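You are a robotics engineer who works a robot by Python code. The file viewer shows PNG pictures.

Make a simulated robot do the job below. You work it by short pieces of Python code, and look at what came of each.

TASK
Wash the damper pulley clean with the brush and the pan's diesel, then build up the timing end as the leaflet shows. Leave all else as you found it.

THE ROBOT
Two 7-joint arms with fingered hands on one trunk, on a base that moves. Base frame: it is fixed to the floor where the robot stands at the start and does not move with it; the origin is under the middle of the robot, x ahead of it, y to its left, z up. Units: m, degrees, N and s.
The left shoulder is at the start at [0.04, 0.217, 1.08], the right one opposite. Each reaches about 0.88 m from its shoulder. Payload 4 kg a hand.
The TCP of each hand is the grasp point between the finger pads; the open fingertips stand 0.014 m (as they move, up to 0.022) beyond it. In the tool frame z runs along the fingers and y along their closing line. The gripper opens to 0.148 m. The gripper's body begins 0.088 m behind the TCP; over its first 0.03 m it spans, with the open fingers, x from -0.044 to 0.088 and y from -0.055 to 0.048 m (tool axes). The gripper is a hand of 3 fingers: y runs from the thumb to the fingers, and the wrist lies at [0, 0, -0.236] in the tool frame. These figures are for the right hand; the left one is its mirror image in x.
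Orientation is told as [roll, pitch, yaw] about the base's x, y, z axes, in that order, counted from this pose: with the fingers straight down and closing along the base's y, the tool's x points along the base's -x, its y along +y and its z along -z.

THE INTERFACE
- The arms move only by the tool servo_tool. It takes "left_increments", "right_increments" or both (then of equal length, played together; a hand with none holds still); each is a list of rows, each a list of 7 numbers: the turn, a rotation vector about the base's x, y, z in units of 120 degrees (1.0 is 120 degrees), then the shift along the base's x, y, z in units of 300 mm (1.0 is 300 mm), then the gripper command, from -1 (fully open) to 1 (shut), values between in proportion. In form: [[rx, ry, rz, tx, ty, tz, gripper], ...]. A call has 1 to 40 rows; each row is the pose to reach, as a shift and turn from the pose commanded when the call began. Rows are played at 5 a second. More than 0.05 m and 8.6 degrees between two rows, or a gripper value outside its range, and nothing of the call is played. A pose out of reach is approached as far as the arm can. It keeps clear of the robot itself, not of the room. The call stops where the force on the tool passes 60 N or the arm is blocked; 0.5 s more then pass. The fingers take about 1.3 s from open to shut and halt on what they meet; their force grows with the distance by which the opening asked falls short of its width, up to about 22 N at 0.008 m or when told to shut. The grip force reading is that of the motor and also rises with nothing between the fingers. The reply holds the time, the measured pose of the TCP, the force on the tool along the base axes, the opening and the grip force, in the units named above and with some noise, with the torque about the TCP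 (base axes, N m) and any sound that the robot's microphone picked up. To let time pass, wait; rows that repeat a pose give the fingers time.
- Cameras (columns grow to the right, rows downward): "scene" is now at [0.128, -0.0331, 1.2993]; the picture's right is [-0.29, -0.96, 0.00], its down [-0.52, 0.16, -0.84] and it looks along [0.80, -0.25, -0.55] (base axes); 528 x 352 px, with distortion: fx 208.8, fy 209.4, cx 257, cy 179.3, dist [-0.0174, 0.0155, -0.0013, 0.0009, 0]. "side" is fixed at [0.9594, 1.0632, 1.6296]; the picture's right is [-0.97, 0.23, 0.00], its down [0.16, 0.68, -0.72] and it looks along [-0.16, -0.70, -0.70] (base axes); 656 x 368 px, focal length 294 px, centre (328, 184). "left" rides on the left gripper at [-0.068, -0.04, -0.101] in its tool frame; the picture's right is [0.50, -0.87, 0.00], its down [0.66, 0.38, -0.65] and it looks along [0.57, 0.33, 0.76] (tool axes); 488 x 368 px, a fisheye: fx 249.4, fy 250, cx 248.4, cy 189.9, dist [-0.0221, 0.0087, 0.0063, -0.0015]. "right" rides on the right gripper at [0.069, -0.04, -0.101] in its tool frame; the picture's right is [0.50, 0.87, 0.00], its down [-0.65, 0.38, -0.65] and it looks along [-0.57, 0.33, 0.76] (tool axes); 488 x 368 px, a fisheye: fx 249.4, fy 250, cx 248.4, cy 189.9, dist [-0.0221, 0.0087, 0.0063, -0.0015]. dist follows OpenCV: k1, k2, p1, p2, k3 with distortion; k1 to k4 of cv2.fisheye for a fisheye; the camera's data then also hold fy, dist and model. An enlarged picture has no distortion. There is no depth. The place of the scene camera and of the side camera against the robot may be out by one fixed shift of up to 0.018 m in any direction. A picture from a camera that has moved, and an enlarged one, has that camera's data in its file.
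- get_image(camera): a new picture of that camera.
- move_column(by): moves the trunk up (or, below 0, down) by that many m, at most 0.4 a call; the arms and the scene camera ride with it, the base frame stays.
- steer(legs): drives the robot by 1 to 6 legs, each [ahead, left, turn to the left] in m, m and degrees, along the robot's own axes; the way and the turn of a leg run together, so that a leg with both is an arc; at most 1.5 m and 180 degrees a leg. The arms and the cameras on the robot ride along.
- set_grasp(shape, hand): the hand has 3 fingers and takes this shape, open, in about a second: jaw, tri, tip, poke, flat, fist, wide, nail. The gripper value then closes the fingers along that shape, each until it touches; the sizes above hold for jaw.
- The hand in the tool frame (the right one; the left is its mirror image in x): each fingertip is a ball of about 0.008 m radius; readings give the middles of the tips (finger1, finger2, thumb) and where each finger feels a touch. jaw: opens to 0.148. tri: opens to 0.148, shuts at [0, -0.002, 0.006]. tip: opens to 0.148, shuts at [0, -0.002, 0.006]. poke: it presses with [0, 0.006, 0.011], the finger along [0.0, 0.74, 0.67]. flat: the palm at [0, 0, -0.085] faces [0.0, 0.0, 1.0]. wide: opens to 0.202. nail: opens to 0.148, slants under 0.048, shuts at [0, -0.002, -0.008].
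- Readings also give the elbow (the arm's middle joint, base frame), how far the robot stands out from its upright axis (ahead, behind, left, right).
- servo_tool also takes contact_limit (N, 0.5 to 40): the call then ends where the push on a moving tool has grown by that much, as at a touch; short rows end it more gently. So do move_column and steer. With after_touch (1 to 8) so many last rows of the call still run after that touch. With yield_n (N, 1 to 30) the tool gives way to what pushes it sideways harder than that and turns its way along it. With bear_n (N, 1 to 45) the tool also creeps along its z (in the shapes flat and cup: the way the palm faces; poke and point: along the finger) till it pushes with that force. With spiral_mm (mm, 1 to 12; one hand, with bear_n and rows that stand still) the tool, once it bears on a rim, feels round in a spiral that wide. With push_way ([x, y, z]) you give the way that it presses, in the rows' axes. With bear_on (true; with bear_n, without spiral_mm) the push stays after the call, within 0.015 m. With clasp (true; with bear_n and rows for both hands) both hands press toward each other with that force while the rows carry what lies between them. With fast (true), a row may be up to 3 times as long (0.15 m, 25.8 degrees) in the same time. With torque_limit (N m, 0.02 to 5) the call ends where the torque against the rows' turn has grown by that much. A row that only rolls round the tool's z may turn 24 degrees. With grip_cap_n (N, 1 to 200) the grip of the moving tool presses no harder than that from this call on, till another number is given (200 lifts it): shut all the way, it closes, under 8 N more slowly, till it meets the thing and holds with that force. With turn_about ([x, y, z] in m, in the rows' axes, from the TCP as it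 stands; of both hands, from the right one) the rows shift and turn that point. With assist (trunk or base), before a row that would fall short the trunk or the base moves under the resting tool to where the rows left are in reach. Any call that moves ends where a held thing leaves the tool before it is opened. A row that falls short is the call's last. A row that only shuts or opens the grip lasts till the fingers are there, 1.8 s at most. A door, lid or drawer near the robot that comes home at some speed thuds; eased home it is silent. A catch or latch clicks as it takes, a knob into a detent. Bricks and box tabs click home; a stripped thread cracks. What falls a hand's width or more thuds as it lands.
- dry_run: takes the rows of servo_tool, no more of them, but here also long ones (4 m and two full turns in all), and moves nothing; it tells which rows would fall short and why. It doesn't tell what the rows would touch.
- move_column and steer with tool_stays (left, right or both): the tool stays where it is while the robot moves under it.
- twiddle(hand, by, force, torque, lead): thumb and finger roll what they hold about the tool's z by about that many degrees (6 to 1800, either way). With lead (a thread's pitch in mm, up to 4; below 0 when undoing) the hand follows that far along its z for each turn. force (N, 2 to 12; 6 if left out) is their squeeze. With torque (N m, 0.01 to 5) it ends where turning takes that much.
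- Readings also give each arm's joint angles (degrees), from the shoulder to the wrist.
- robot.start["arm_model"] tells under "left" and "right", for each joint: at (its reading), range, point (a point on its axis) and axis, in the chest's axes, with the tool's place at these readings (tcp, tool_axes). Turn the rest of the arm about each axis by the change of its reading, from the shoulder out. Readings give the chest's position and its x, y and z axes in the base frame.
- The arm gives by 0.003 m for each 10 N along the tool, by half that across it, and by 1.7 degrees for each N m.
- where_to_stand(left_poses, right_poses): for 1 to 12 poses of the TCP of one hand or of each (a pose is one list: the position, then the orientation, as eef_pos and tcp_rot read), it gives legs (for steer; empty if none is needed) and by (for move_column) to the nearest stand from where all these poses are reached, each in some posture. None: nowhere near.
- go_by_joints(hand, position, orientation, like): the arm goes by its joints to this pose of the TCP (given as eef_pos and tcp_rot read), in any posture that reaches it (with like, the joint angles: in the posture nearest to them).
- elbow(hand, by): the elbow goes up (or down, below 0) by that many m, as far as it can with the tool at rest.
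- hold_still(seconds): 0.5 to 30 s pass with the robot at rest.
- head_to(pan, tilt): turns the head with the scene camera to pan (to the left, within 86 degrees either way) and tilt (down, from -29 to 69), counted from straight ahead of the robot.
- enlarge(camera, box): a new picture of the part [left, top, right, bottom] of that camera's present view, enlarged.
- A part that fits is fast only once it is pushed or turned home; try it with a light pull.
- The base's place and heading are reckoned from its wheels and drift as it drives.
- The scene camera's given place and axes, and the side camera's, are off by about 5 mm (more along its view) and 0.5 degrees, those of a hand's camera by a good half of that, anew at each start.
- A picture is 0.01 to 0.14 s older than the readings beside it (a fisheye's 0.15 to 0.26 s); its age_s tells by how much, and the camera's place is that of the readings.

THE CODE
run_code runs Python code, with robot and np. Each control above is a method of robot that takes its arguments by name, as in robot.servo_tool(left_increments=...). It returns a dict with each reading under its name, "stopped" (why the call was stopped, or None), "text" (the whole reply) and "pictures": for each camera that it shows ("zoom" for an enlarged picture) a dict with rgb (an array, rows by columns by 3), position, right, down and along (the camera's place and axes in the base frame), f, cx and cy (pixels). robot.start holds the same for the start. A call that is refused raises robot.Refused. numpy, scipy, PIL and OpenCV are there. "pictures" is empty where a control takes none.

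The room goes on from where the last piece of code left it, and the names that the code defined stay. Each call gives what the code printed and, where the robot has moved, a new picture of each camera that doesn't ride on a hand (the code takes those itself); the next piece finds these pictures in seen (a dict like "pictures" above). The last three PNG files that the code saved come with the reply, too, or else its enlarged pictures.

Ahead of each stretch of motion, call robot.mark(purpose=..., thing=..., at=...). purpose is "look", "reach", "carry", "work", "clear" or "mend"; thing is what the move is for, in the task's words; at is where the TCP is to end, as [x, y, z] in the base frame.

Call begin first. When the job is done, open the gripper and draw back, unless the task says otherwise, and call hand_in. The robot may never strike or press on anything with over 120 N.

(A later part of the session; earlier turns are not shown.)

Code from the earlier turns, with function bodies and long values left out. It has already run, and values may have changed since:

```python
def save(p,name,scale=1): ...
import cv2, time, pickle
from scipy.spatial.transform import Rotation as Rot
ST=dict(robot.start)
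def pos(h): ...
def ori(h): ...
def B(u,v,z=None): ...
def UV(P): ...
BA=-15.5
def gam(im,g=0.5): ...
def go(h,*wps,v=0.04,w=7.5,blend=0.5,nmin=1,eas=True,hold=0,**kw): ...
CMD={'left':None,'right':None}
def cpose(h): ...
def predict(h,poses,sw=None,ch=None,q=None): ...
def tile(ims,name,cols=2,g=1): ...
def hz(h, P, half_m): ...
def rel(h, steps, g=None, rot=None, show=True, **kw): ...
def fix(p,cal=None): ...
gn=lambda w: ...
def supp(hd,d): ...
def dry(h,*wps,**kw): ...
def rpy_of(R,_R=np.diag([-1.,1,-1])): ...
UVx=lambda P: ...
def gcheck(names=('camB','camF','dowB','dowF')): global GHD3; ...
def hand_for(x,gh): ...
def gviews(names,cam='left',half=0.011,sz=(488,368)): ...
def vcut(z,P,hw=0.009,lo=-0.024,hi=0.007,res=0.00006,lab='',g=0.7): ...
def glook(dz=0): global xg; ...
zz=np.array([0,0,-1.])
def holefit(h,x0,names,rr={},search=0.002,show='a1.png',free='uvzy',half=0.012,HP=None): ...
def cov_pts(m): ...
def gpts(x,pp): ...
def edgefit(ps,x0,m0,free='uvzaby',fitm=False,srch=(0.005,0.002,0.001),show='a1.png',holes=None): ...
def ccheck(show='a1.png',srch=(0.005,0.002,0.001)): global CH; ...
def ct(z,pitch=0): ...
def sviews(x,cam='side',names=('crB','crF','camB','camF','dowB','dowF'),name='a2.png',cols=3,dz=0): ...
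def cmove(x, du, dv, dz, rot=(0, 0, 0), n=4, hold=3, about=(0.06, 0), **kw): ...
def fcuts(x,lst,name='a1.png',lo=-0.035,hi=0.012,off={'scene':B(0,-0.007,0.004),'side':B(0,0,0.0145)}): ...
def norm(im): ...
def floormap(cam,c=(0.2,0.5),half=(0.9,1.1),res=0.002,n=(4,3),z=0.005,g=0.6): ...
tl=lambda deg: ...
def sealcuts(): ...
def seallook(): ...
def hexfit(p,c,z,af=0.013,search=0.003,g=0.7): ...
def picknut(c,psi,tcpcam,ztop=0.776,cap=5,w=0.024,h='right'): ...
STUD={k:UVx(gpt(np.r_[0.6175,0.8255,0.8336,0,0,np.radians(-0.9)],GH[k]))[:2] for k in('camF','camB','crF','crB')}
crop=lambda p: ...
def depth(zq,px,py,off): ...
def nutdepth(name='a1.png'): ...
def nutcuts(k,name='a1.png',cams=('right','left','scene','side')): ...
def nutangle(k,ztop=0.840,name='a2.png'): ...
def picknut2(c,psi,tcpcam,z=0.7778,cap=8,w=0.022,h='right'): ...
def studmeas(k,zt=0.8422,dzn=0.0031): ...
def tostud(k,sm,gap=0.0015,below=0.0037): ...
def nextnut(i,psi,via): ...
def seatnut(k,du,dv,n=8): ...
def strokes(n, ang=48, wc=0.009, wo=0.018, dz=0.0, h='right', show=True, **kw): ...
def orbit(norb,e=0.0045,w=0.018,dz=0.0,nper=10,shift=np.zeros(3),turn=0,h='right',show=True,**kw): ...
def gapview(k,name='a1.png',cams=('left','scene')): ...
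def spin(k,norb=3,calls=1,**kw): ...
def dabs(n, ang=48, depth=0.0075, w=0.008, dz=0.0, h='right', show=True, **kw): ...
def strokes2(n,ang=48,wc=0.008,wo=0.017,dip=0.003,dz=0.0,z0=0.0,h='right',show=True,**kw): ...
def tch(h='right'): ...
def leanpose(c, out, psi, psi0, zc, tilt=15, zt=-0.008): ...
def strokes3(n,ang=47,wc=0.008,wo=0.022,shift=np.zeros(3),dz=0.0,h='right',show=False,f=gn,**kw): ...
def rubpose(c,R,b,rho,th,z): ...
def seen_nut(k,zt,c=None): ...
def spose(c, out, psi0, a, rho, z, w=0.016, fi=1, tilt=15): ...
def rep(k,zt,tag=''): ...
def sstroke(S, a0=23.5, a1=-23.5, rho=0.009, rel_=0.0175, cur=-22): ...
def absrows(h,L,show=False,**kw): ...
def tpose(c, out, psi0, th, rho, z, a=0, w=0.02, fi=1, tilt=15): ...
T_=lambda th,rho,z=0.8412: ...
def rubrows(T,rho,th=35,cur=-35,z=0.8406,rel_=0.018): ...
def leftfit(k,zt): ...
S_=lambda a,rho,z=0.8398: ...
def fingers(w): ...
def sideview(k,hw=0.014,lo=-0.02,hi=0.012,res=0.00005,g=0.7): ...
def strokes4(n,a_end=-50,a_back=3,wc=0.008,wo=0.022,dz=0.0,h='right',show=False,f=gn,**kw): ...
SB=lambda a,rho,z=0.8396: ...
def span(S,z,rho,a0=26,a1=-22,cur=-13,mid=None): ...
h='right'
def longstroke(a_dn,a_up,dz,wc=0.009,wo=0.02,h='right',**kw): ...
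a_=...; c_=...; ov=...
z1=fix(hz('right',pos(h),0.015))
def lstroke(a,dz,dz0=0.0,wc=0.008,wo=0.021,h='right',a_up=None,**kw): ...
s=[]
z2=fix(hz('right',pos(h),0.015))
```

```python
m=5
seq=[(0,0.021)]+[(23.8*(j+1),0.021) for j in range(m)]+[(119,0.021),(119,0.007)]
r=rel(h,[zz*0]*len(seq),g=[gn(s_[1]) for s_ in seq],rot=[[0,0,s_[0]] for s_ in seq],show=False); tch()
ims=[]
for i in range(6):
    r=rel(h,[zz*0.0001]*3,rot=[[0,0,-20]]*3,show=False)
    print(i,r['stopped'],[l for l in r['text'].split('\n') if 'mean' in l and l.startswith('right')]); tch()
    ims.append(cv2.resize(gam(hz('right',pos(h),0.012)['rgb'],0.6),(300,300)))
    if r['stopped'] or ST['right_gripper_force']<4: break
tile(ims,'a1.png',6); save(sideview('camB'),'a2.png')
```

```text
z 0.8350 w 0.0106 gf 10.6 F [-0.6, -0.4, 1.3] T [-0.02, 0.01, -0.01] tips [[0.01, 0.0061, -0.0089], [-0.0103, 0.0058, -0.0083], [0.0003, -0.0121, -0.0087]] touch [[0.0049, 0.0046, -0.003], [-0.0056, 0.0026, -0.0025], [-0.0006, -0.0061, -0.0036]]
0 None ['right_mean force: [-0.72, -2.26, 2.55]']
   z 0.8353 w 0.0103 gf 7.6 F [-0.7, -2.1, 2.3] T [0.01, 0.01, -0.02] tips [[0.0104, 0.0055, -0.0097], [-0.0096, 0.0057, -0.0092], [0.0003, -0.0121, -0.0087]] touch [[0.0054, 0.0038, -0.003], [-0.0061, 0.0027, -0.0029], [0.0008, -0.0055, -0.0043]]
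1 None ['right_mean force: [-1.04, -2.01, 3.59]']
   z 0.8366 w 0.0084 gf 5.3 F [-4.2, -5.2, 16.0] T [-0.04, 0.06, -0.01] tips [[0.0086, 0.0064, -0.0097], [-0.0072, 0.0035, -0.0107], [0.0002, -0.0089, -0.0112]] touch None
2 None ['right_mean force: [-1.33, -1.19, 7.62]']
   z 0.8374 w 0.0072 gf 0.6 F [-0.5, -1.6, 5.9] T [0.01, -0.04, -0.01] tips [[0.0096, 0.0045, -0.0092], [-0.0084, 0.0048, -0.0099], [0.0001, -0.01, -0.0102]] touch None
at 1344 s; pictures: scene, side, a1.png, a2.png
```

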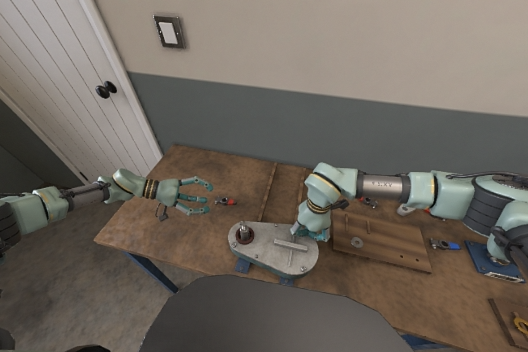

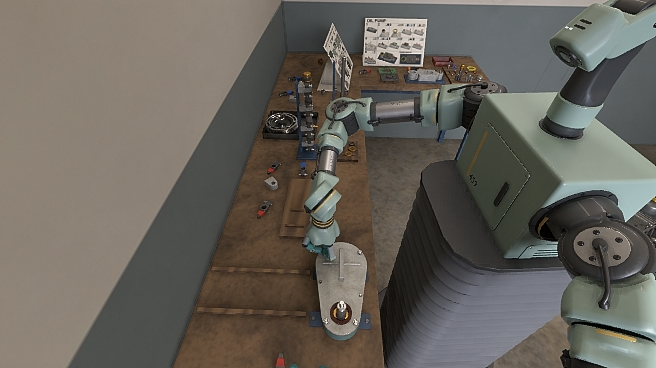

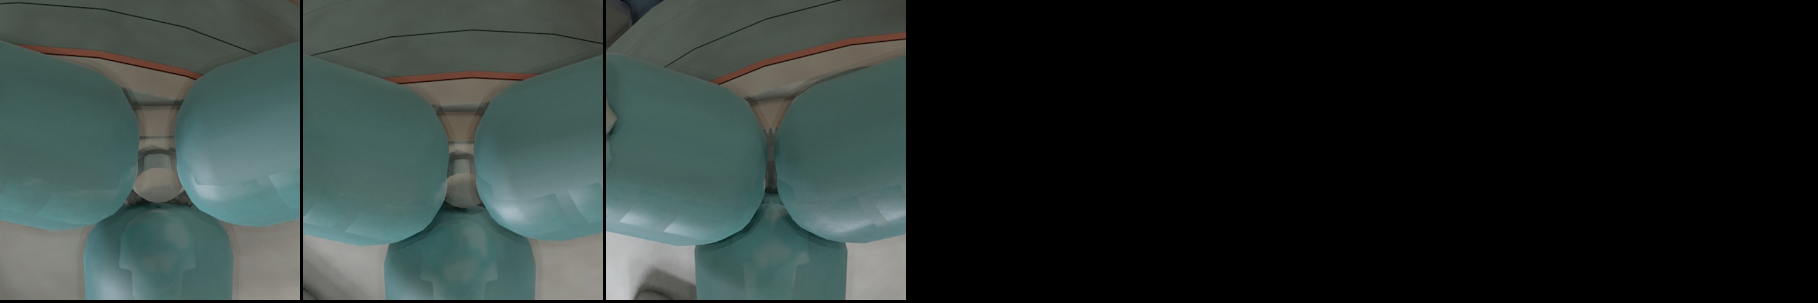

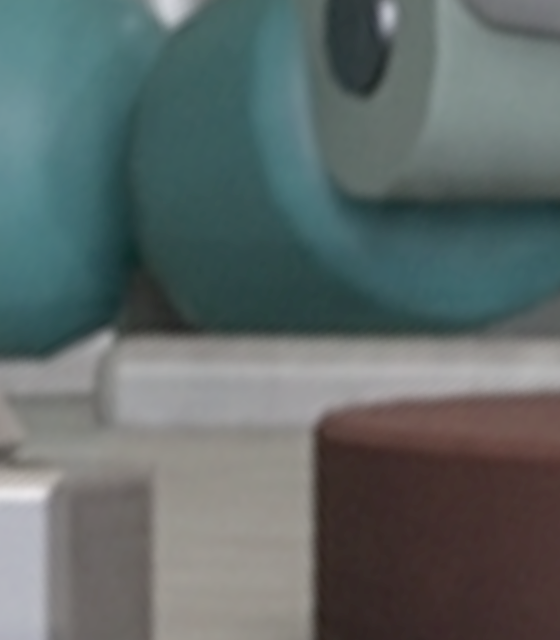

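```python
rel(h,[zz*0,-zz*0.002,-zz*0.002,-zz*0.002,-zz*0.002,-zz*0.002],g=gn(0.022),rot=[[0,0,a] for a in(0,20,40,60,60,60)],show=False); tch()
c_,a_,ov=seen_nut('camB',0.8398); print(c_,a_,UV(pos(h)),rpy_of(ori(h))[2]-BA,UV(CMD[h][0]))
nutcuts('camB','a2.png',cams=('right','scene','side'))
tile([ov,sideview('camB')],'a1.png',2)
```

```text
Traceback (most recent call last):
  File "code429", line 1, in <module>
    rel(h,[zz*0,-zz*0.002,-zz*0.002,-zz*0.002,-zz*0.002,-zz*0.002],g=gn(0.022),rot=[[0,0,a] for a in(0,20,40,60,60,60)],show=False); tch()
    ~~~^^^^^^^^^^^^^^^^^^^^^^^^^^^^^^^^^^^^^^^^^^^^^^^^^^^^^^^^^^^^^^^^^^^^^^^^^^^^^^^^^^^^^^^^^^^^^^^^^^^^^^^^^^^^^^^^^^^^^^^^^^^^
  File "code142", line 7, in rel
    r=upd(robot.servo_tool(**{h+'_increments':[list(rot[i]/120)+list(steps[i]/0.3)+[float(np.clip(gs[i],-1,1))] for i in range(n)]},**kw))
          ~~~~~~~~~~~~~~~~^^^^^^^^^^^^^^^^^^^^^^^^^^^^^^^^^^^^^^^^^^^^^^^^^^^^^^^^^^^^^^^^^^^^^^^^^^^^^^^^^^^^^^^^^^^^^^^^^^^^^^^^^^^^^^^
Refused: row 2 steps farther than a row can; nothing moved
at 1344 s; pictures: scene, side
```

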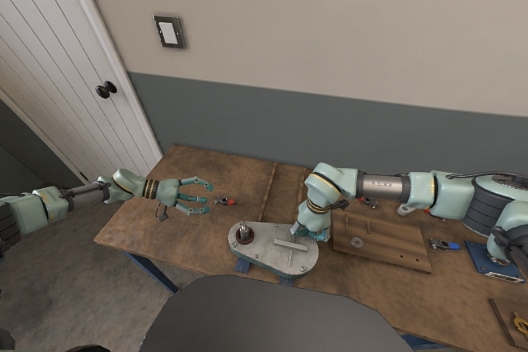

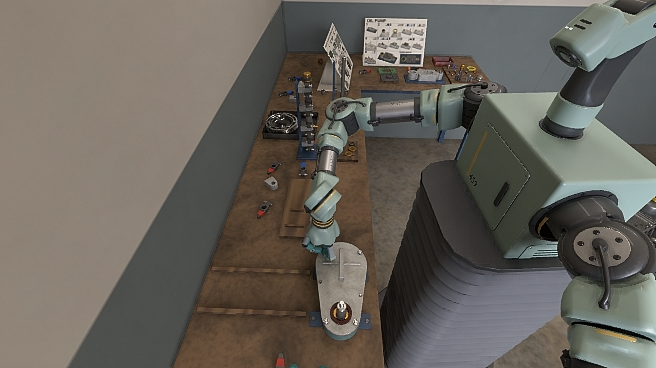

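```python
rel(h,[zz*0]*6,g=gn(0.022),rot=[[0,0,a] for a in(0,20,40,60,60,60)],show=False); tch()
c_,a_,ov=seen_nut('camB',0.8398); print(c_,a_,UV(pos(h)),rpy_of(ori(h))[2]-BA,UV(CMD[h][0]))
nutcuts('camB','a2.png',cams=('right','scene','side'))
tile([ov,sideview('camB')],'a1.png',2)
```

```text
z 0.8359 w 0.0219 gf 0.0 F [1.5, -0.7, 4.6] T [0.08, 0.23, -0.02] tips [[0.0176, 0.0103, -0.0074], [-0.0161, 0.0092, -0.0092], [0.0002, -0.0194, -0.0081]] touch None
[0.6713 0.7832] 13.693350390361443 [0.6737 0.784  0.8359] 152.0 [0.673  0.7849 0.8339]
at 1347 s; pictures: scene, side, a2.png, a1.png
```

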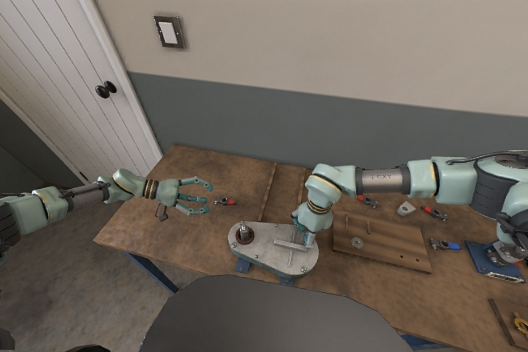

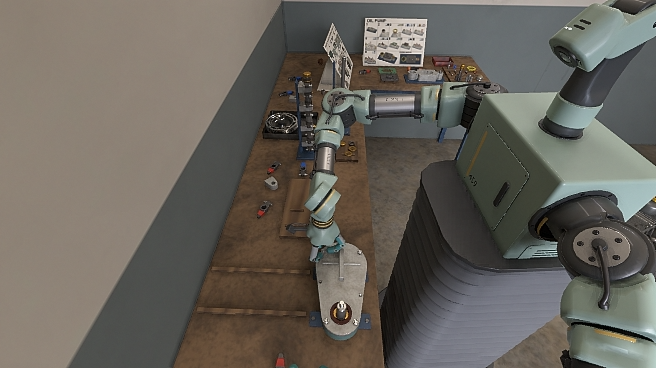

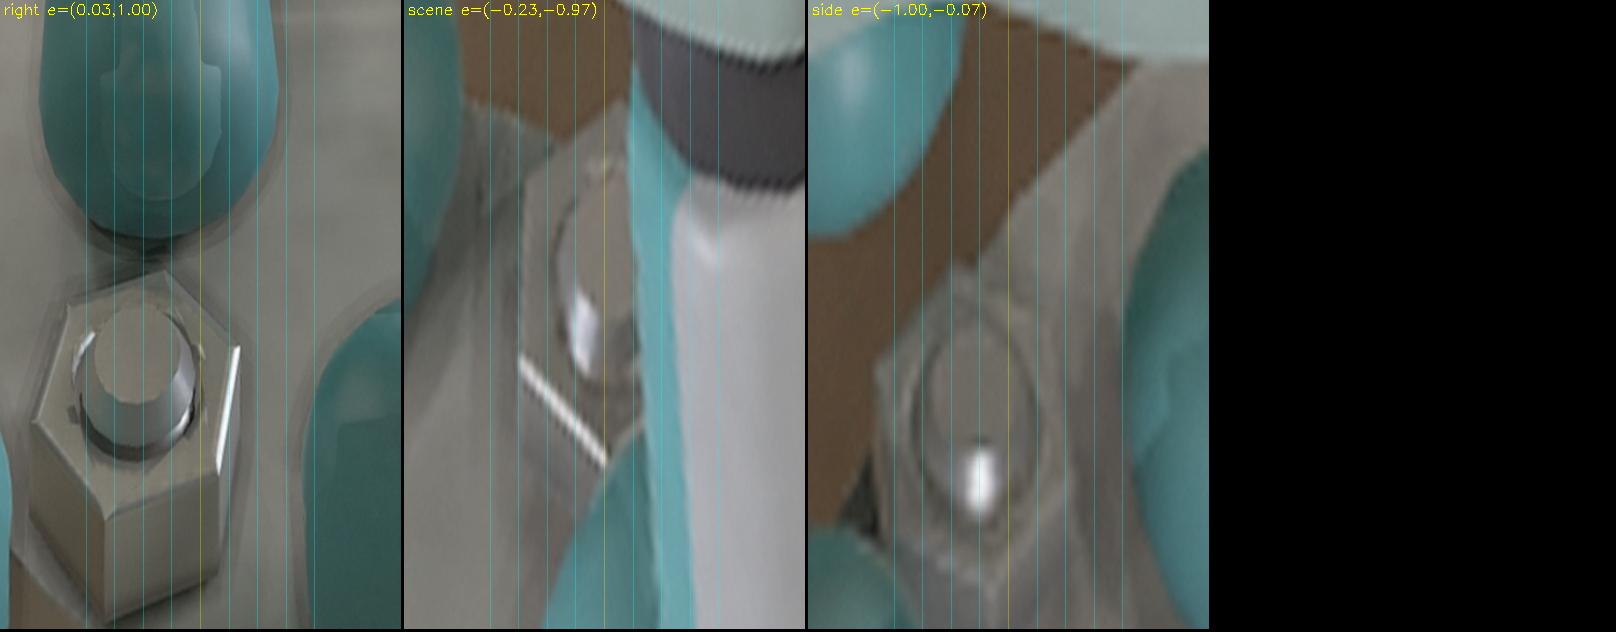

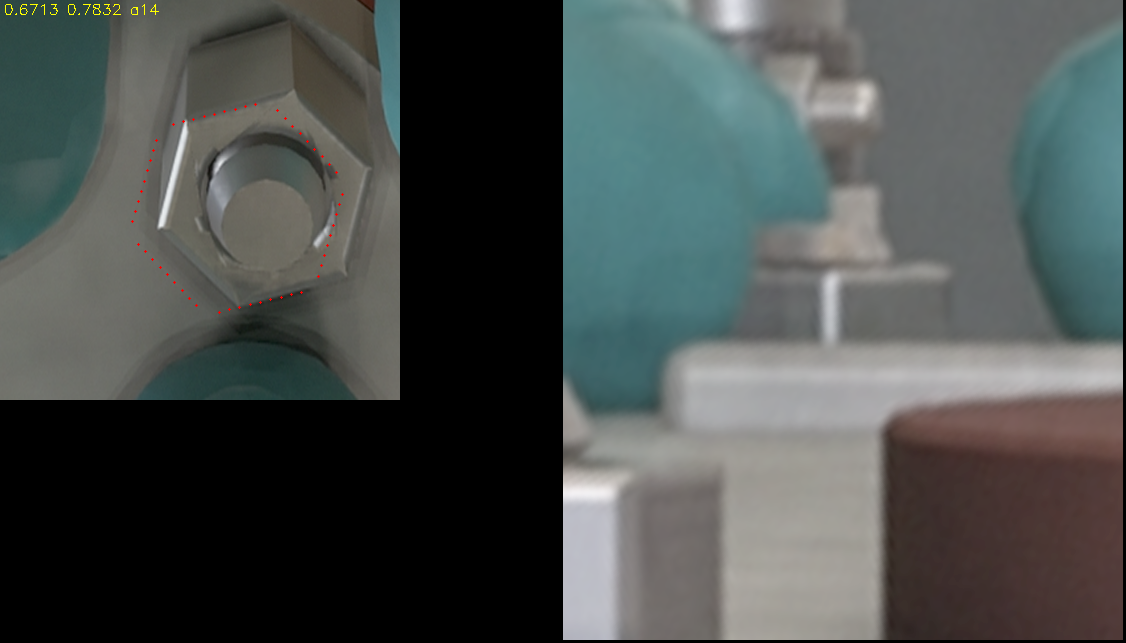

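```python
cC=np.array([0.6725,0.7830]); STUD['camB']=cC.copy()
SC=lambda a,rho,z=0.8402: spose(cC,342,192,a,rho,z,w=0.022,fi=0,tilt=17)
Pa,Ra=cpose(h)
p0=SC(24,0.0195,0.842)
wps=[(Pa+B(0.002,0,0.012),Rot.from_rotvec(0.35*Rot.from_matrix(p0[1]@Ra.T).as_rotvec()).as_matrix()@Ra,gn(0.022)),(p0[0]+[0,0,0.006],p0[1],p0[2]),p0]
dry(h,*wps)
go(h,*wps,v=0.006,w=7.5,hold=4,show=False); tch(); print(UV(CMD[h][0]))
zf=fix(hz('right',B(*cC,0.84),0.015)); c_,a_,ov=hexfit(zf,cC,0.8398,search=0.004); print(c_,a_,UV(zf['tcp']))
tile([ov,sideview('camB')],'a1.png',2)
```

```text
11 every row is in reach
   z 0.8396 w 0.0219 gf 0.1 F [-0.2, 0.0, -0.3] T [0.0, 0.01, 0.06] tips [[0.0176, 0.0103, -0.0074], [-0.0173, 0.009, -0.0065], [0.0002, -0.0194, -0.0081]] touch None
[0.671  0.7835 0.8396]
[0.6739 0.7837] 13.474651677048822 [0.6718 0.7822 0.8394]
at 1351 s; pictures: scene, side, a1.png
```

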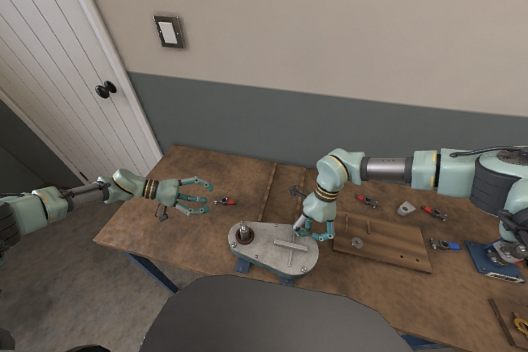

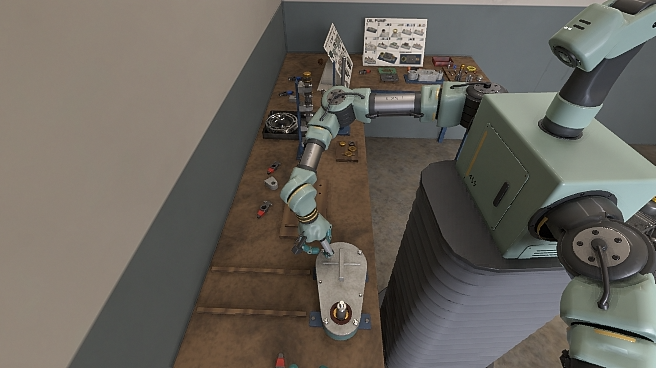

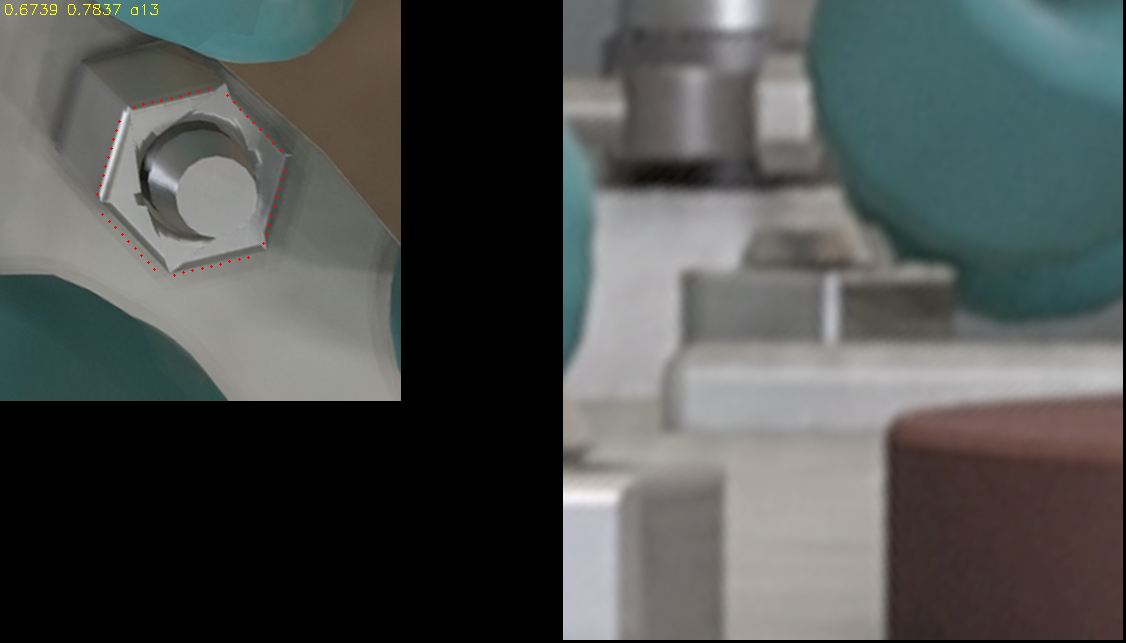

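```python
cC=np.array([0.673,0.7843]); STUD['camB']=cC.copy(); z_=0.8402
def rep(k,zt,tag=''):
    zf=fix(hz('right',B(*STUD[k],zt),0.015)); c_,a_,ov=hexfit(zf,STUD[k],zt,search=0.0032); F=np.round(UVx(np.array(ST['right_ft_force'])),1)
    print(tag,'nut',c_,'flats %.1f'%a_,'F',F,'tcp',UV(pos('right')),ST['right_touch']); return ov
ims=[]
absrows(h,[SC(24,0.019,z_),SC(24,0.014,z_),SC(24,0.009,z_),SC(18,0.0065,z_),SC(11,0.0065,z_),SC(4,0.0065,z_),SC(4,0.0065,z_)]); ims.append(rep('camB',0.8396,'mid'))
absrows(h,[SC(-3,0.0065,z_),SC(-10,0.0065,z_),SC(-16,0.0065,z_),SC(-16,0.0065,z_)]); ims.append(rep('camB',0.8396,'end'))
tile(ims+[cv2.resize(sideview('camB'),(400,457))],'a1.png',4)
```

```text
mid nut [0.6749 0.7832] flats 47.5 F [ 4.9 -0.6  0.4] tcp [0.6627 0.7867 0.8398] None
end nut [0.6738 0.7818] flats 35.1 F [ 4.7 -2.6  3.1] tcp [0.6626 0.7899 0.8405] [[0.015, 0.0114, -0.0007], None, None]
at 1354 s; pictures: scene, side, a1.png
```

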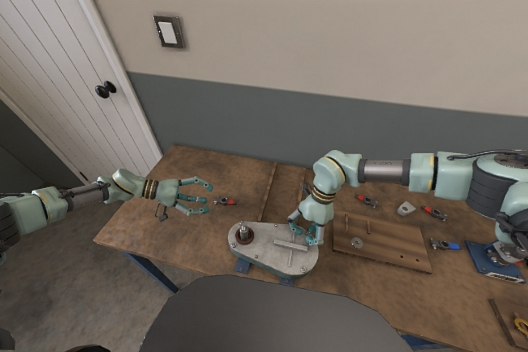

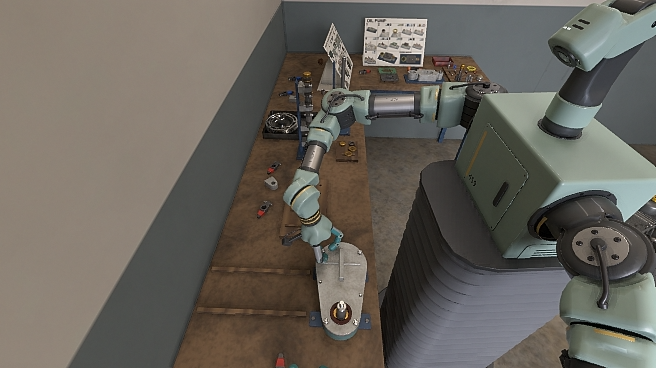

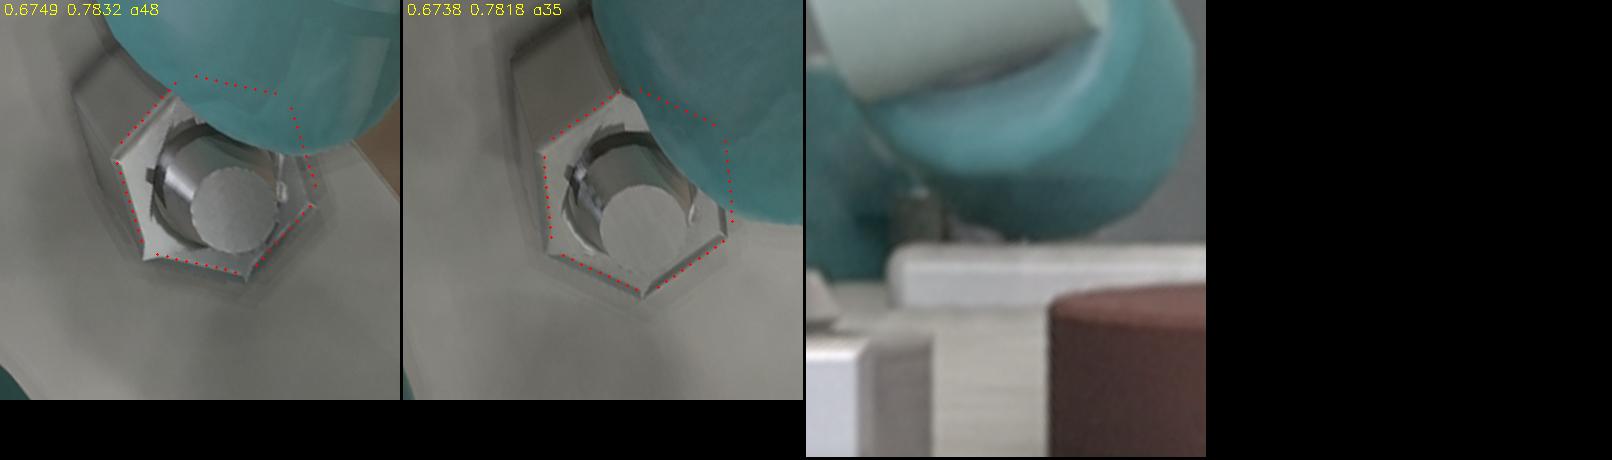

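```python
ims=[]
L=[SC(-16,0.012,z_),SC(-14,0.019,z_)]+span(SC,0.8405,0.0065,a0=40,a1=-8,cur=-14)
absrows(h,L[:-3]+[L[-4]]); ims.append(rep('camB',0.8396,'mid'))
tile(ims+[cv2.resize(sideview('camB'),(400,457))],'a1.png',4)
```

```text
mid nut [0.6747 0.784 ] flats 34.0 F [ 4.3  0.4 -0.1] tcp [0.6631 0.7833 0.8398] [[0.0164, 0.0083, 0.0], None, None]
at 1357 s; pictures: scene, side, a1.png
```

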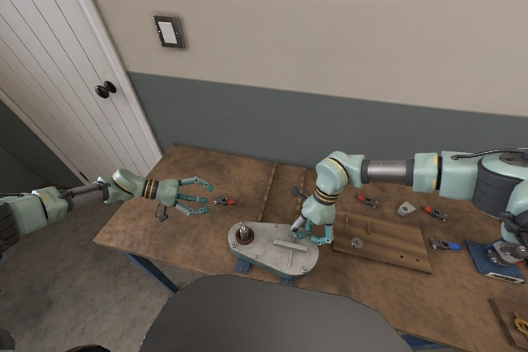

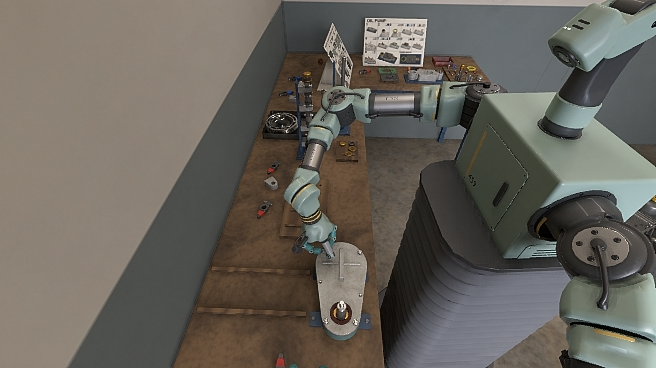

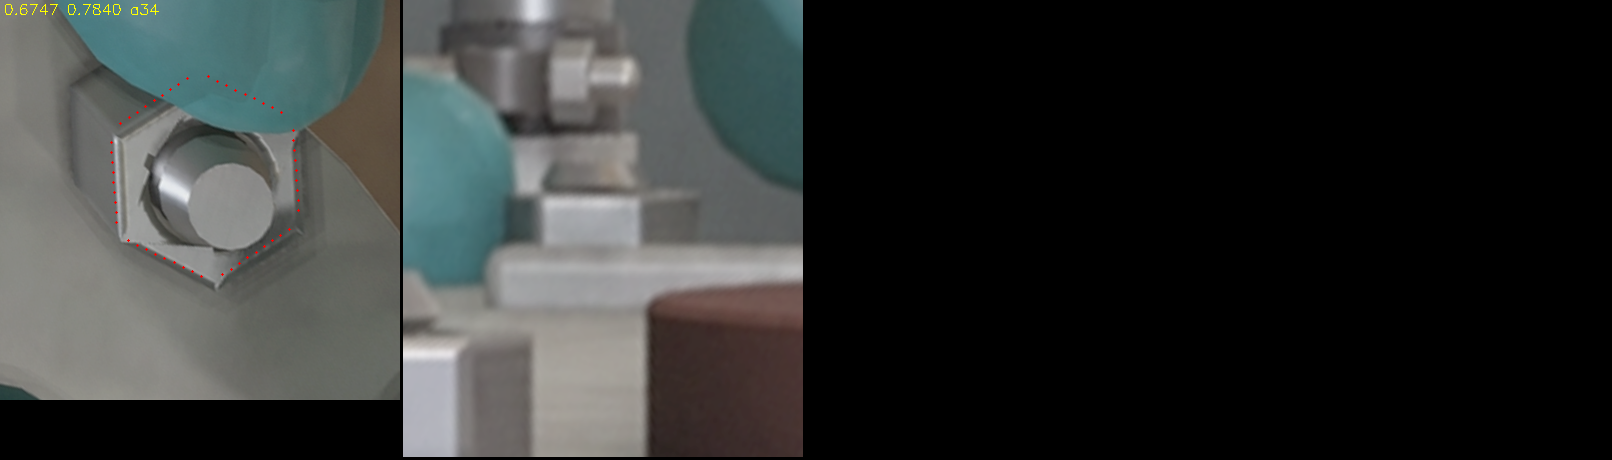

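```python
ims=[]; z_=0.8410
L=[SC(16,0.013,z_),SC(18,0.019,z_)]+span(SC,z_,0.004,a0=47,a1=24,cur=18)
absrows(h,L+[L[-1]]); ims.append(rep('camB',0.8396,'mid'))
tile(ims+[cv2.resize(sideview('camB'),(400,457))],'a1.png',4)
```

```text
mid nut [0.6729 0.7831] flats 27.6 F [8.4 1.1 6.9] tcp [0.6606 0.7831 0.8409] None
at 1361 s; pictures: scene, side, a1.png
```

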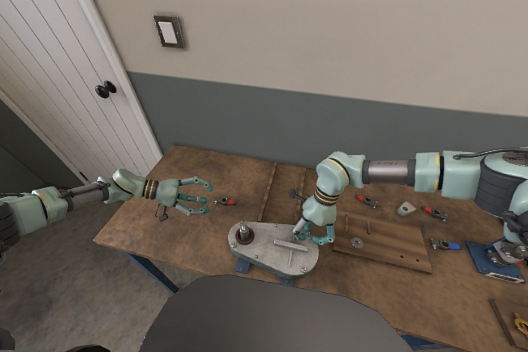

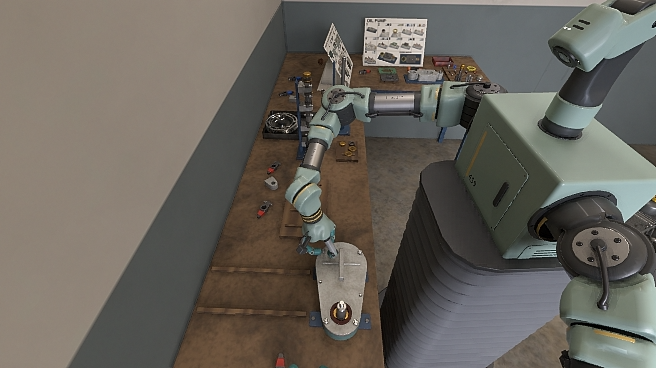

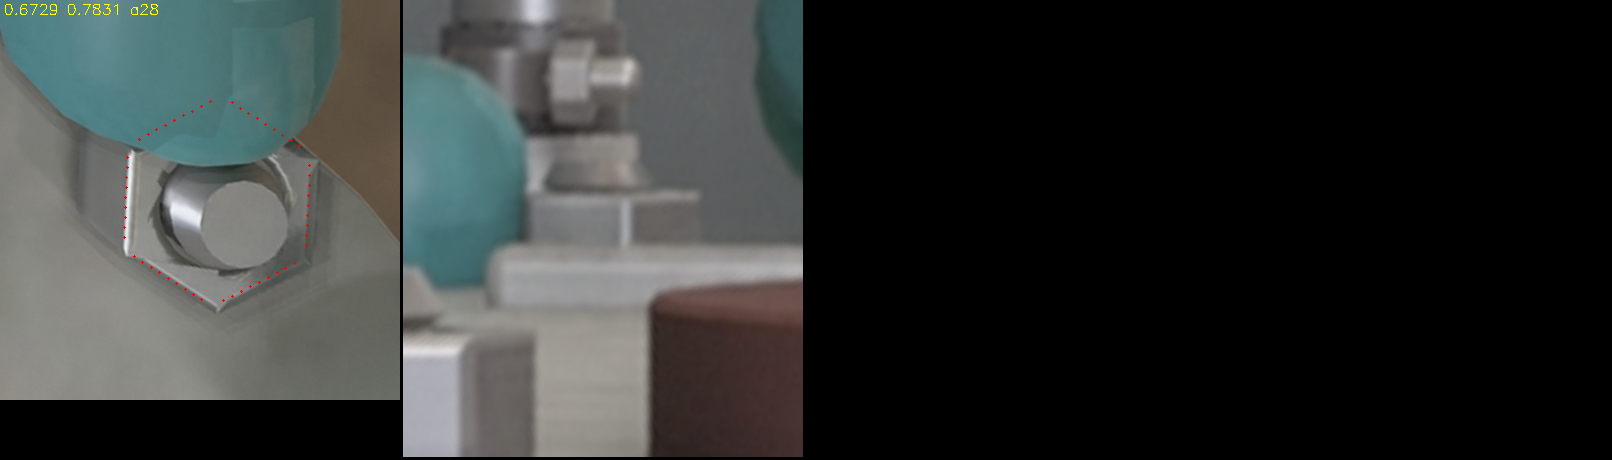

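```python
robot.mark(purpose='reach',thing='cover nut (front, cam end)',at=list(B(0.5603,0.7862,0.84)))
absrows(h,[SC(24,0.012,z_),SC(24,0.019,0.843)])
cD=STUD['camF'].copy()
SD=lambda a,rho,z=0.8405: spose(cD,185,155,a,rho,z,w=0.018,fi=1,tilt=15)
Pa,Ra=cpose(h); p0=SD(3,0.0185)
def slerp(Ra,Rb,t): return Rot.from_rotvec(t*Rot.from_matrix(Rb@Ra.T).as_rotvec()).as_matrix()@Ra
wps=[(Pa+[0,0,0.03],slerp(Ra,p0[1],0.15),gn(0.022)),(B(0.62,0.785,0.885),slerp(Ra,p0[1],0.55),gn(0.022)),(p0[0]+B(0.003,0,0.035),slerp(Ra,p0[1],0.95),gn(0.02)),(p0[0]+[0,0,0.010],p0[1],p0[2])]
predict(h,[w_[:2] for w_ in wps]+[SD(-30,0.006)[:2]]); dry(h,*wps,p0,SD(-30,0.006))
print('bellows front',0.219+supp(3.8,0))
```

```text
[0.6721 0.7826 0.8708] q [  86.   25. -112.   94. -102.   75.  -69.] err 0.000 sw 17 el [0.63 0.52 1.21] (np.float64(0.142), 'hand-bench')
[0.62  0.785 0.885] q [  88.   28. -115.  119. -127.   73.  -15.] err 0.000 sw 17 el [0.62 0.5  1.23] (np.float64(0.158), 'hand-bench')
[0.5638 0.7862 0.8723] q [  85.   19. -120.  134. -157.   93.   29.] err 0.000 sw 17 el [0.63 0.55 1.2 ] (np.float64(0.143), 'hand-bench')
[0.5608 0.7862 0.8473] q [  82.   18. -122.  132. -163.   95.   33.] err 0.000 sw 17 el [0.63 0.56 1.18] (np.float64(0.118), 'hand-bench')
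[0.5723 0.7815 0.8367] q [  80.   19. -122.  130. -163.   92.   64.] err 0.000 sw 17 el [0.63 0.55 1.17] (np.float64(0.107), 'hand-bench')
16 every row is in reach
bellows front 0.44885057713354726
at 1362 s; pictures: scene, side
```

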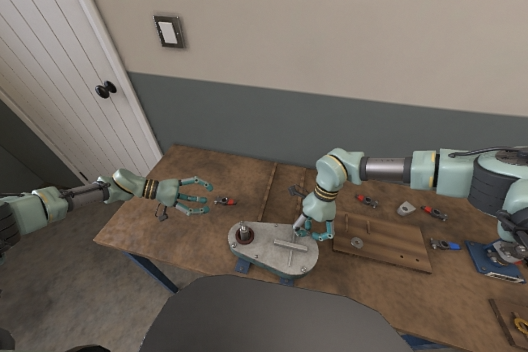

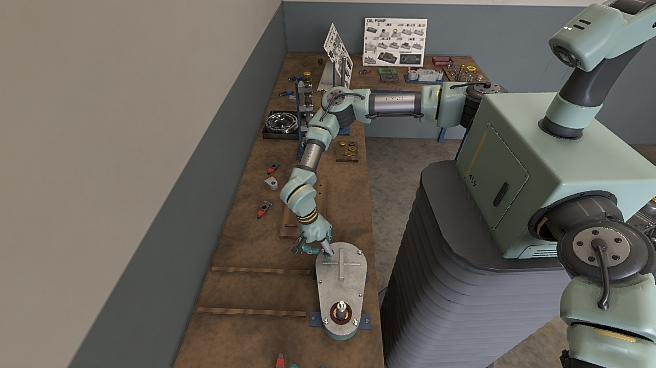

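```python
SD=lambda a,rho,z=0.8405: spose(cD,185,155,a,rho,z,w=0.019,fi=1,tilt=13)
Pa,Ra=cpose(h); p0=SD(3,0.0185)
wps=[(Pa+[0,0,0.03],slerp(Ra,p0[1],0.15),gn(0.022)),(B(0.62,0.785,0.885),slerp(Ra,p0[1],0.55),gn(0.022)),(p0[0]+B(0.003,0,0.035),slerp(Ra,p0[1],0.95),gn(0.02)),(p0[0]+[0,0,0.011],p0[1],p0[2])]
go(h,*wps,v=0.018,w=7,hold=4); tch(); print(UV(CMD[h][0]))
ov=rep('camF',0.8400,'over')
tile([ov,sideview('camF')],'a1.png',2)
```

```text
t=1364.9 stop=None
 right uvz=[0.5615 0.7883 0.8485] rot=[-6.2, 11.8, 141.6] F=[0.19, 0.17, 0.03] T=[0.01, 0.04, 0.01] w=0.0196 gf=0.1 el=[0.63 0.54 1.16]
   z 0.8485 w 0.0196 gf 0.1 F [0.4, 0.5, 0.8] T [0.01, 0.04, 0.01] tips [[0.0162, 0.0093, -0.0084], [-0.0155, 0.0091, -0.0085], [-0.0003, -0.0185, -0.0082]] touch None
[0.5611 0.7862 0.8477]
over nut [0.5592 0.7844] flats 3.3 F [0.3 0.6 0.8] tcp [0.5615 0.7883 0.8485] None
at 1365 s; pictures: scene, side, a1.png
```

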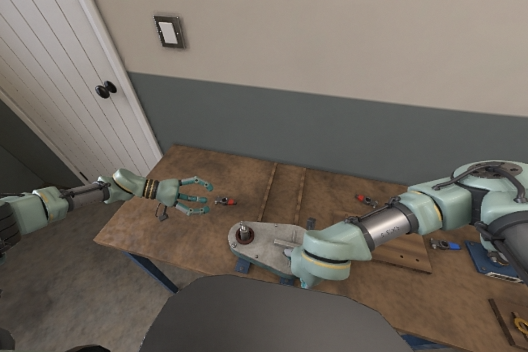

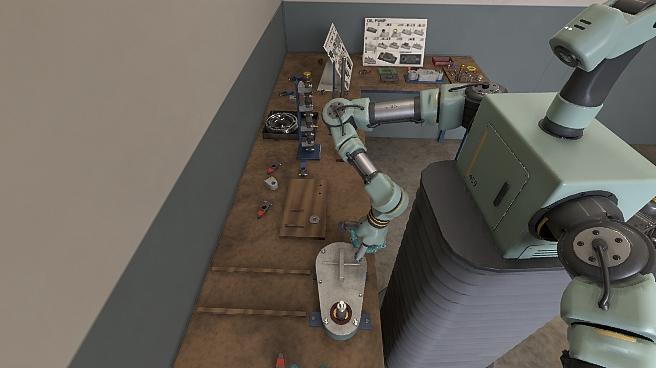

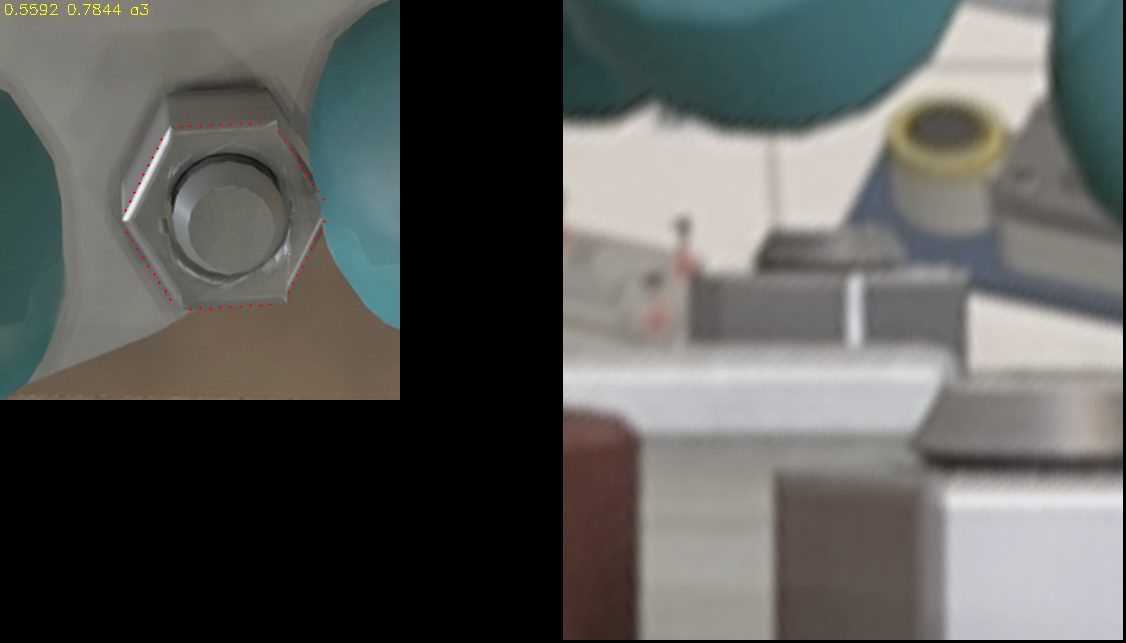

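```python
cD=np.array([0.5592,0.7833]); STUD['camF']=np.array([0.5592,0.7844]); z_=0.8403
robot.mark(purpose='work',thing='cover nut (front, cam end)',at=list(B(*cD,0.837)))
ims=[]
absrows(h,[SD(1,0.0185,0.848),SD(0,0.0185,0.844),SD(-1,0.018,z_),SD(-1,0.018,z_),SD(-1,0.013,z_),SD(-2,0.009,z_),SD(-9,0.0065,z_),SD(-16,0.0065,z_),SD(-16,0.0065,z_)]); ims.append(rep('camF',0.8398,'mid'))
absrows(h,[SD(-23,0.006,z_),SD(-30,0.006,z_),SD(-36,0.006,z_),SD(-36,0.006,z_)]); ims.append(rep('camF',0.8398,'end'))
tile(ims+[cv2.resize(sideview('camF'),(400,457))],'a1.png',4)
```

```text
mid nut [0.5614 0.7846] flats 53.4 F [-4.3  1.7  2.6] tcp [0.569  0.783  0.8388] [None, [-0.016, 0.0046, 0.0001], None]
end nut [0.5601 0.7857] flats 34.2 F [-6.8  2.7  5.2] tcp [0.5685 0.7793 0.8386] None
at 1369 s; pictures: scene, side, a1.png
```

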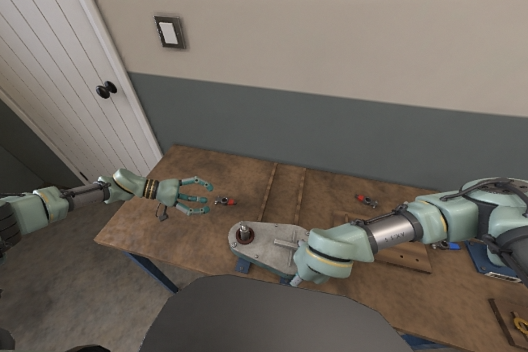

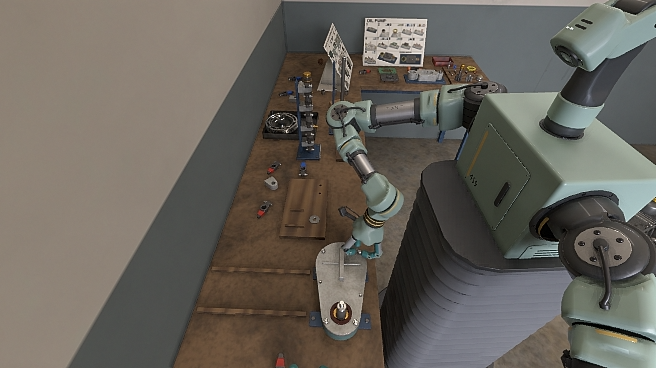

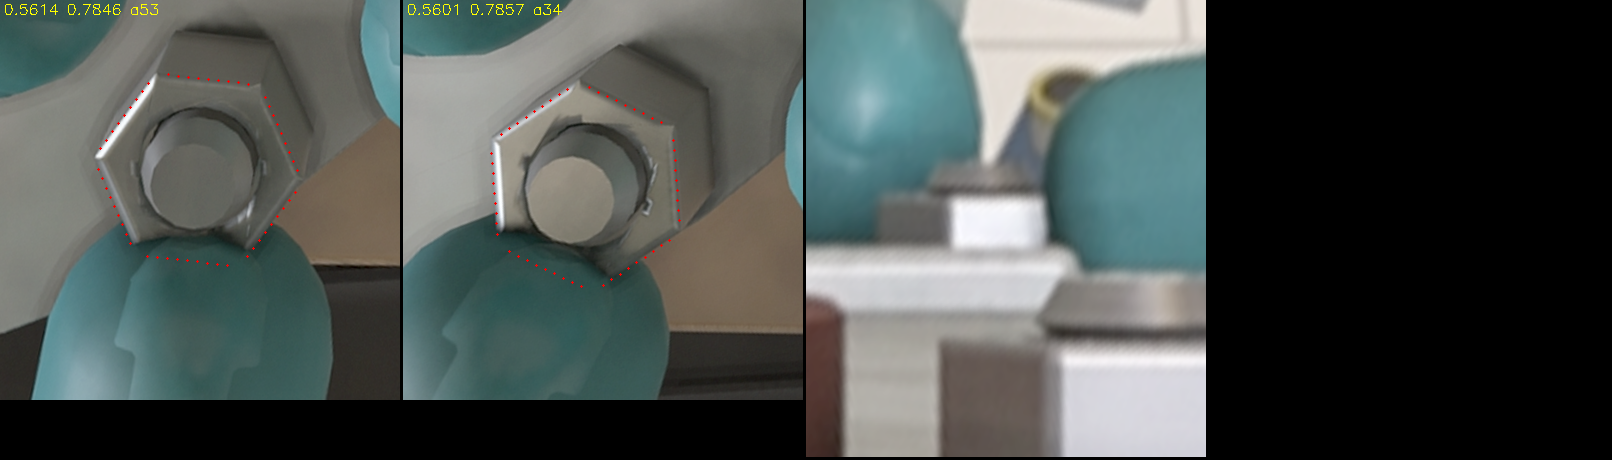

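```python
ims=[]
L=[SD(-36,0.012,z_),SD(-33,0.019,z_)]+span(SD,z_,0.006,a0=27,a1=6,cur=-33)
absrows(h,L+[L[-1]]); 
a_cur=6
for i in range(4):
    zf=fix(hz('right',B(*STUD['camF'],0.8396),0.015)); c_,a_,ov=hexfit(zf,STUD['camF'],0.8396,search=0.0032); ims.append(ov)
    lag=(a_-(185+a_cur)+15)%60-15; print(a_cur,'flats %.1f lag %.1f'%(a_,lag),np.round(UVx(np.array(ST['right_ft_force'])),1))
    if lag>15 or a_cur<-30: break
    absrows(h,[SD(a_cur-7,0.0055,z_),SD(a_cur-14,0.0055,z_),SD(a_cur-14,0.0055,z_)]); a_cur-=14
tile(ims,'a1.png',4)
```

```text
6 flats 19.8 lag 8.8 [-2.1 -3.   1.3]
-8 flats 9.0 lag 12.0 [-3.3 -1.6  2.6]
-22 flats 59.6 lag 16.6 [-4.4 -0.9  4.6]
at 1375 s; pictures: scene, side, a1.png
```

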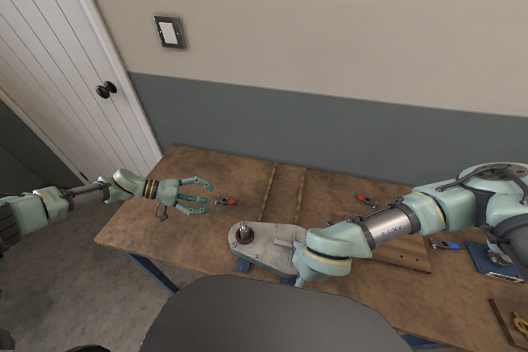

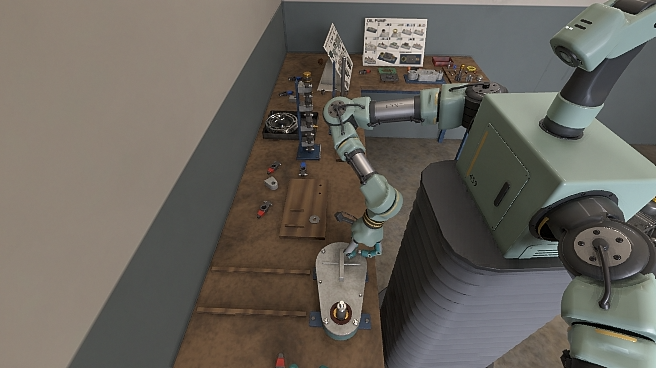

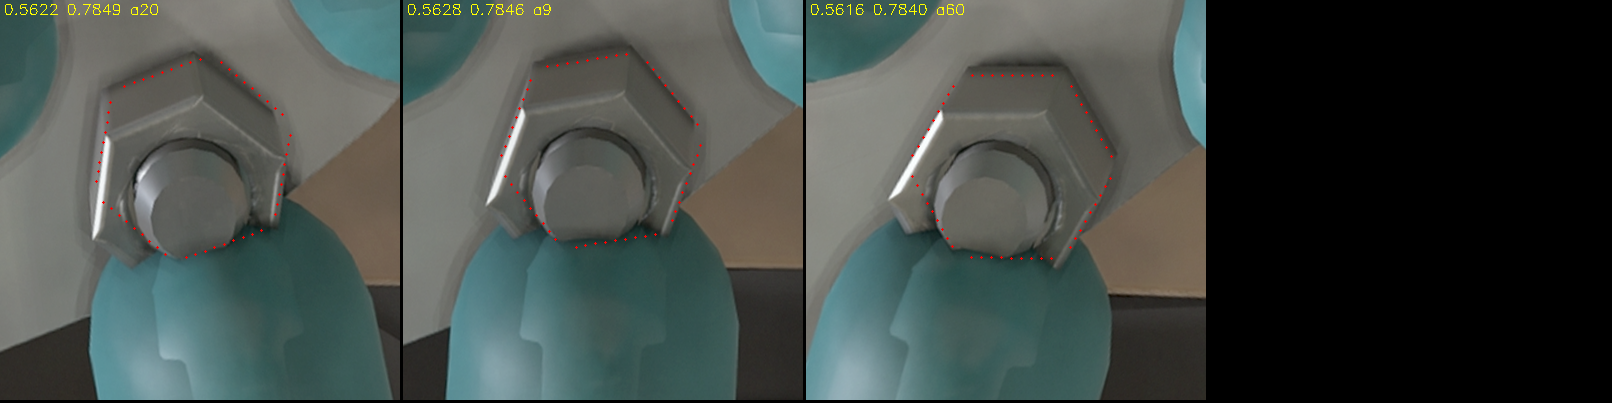

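```python
absrows(h,[SD(-28,0.0055,z_),SD(-33,0.0055,z_),SD(-33,0.0055,z_),SD(-33,0.012,z_),SD(-33,0.019,z_),SD(-30,0.019,0.848),SD(-27,0.019,0.858),SD(-27,0.019,0.858),SD(-27,0.019,0.858)])
ov=rep('camF',0.8396,'free')
tile([cv2.resize(i,(400,int(400*i.shape[0]/i.shape[1]))) for i in [ov,sideview('camF'),sideview('camB'),sideview('crF'),sideview('crB')]],'a1.png',3)
```

```text
free nut [0.5579 0.7847] flats 56.7 F [-0.3  0.1  1.1] tcp [0.5584 0.7859 0.853 ] None
at 1377 s; pictures: scene, side, a1.png
```

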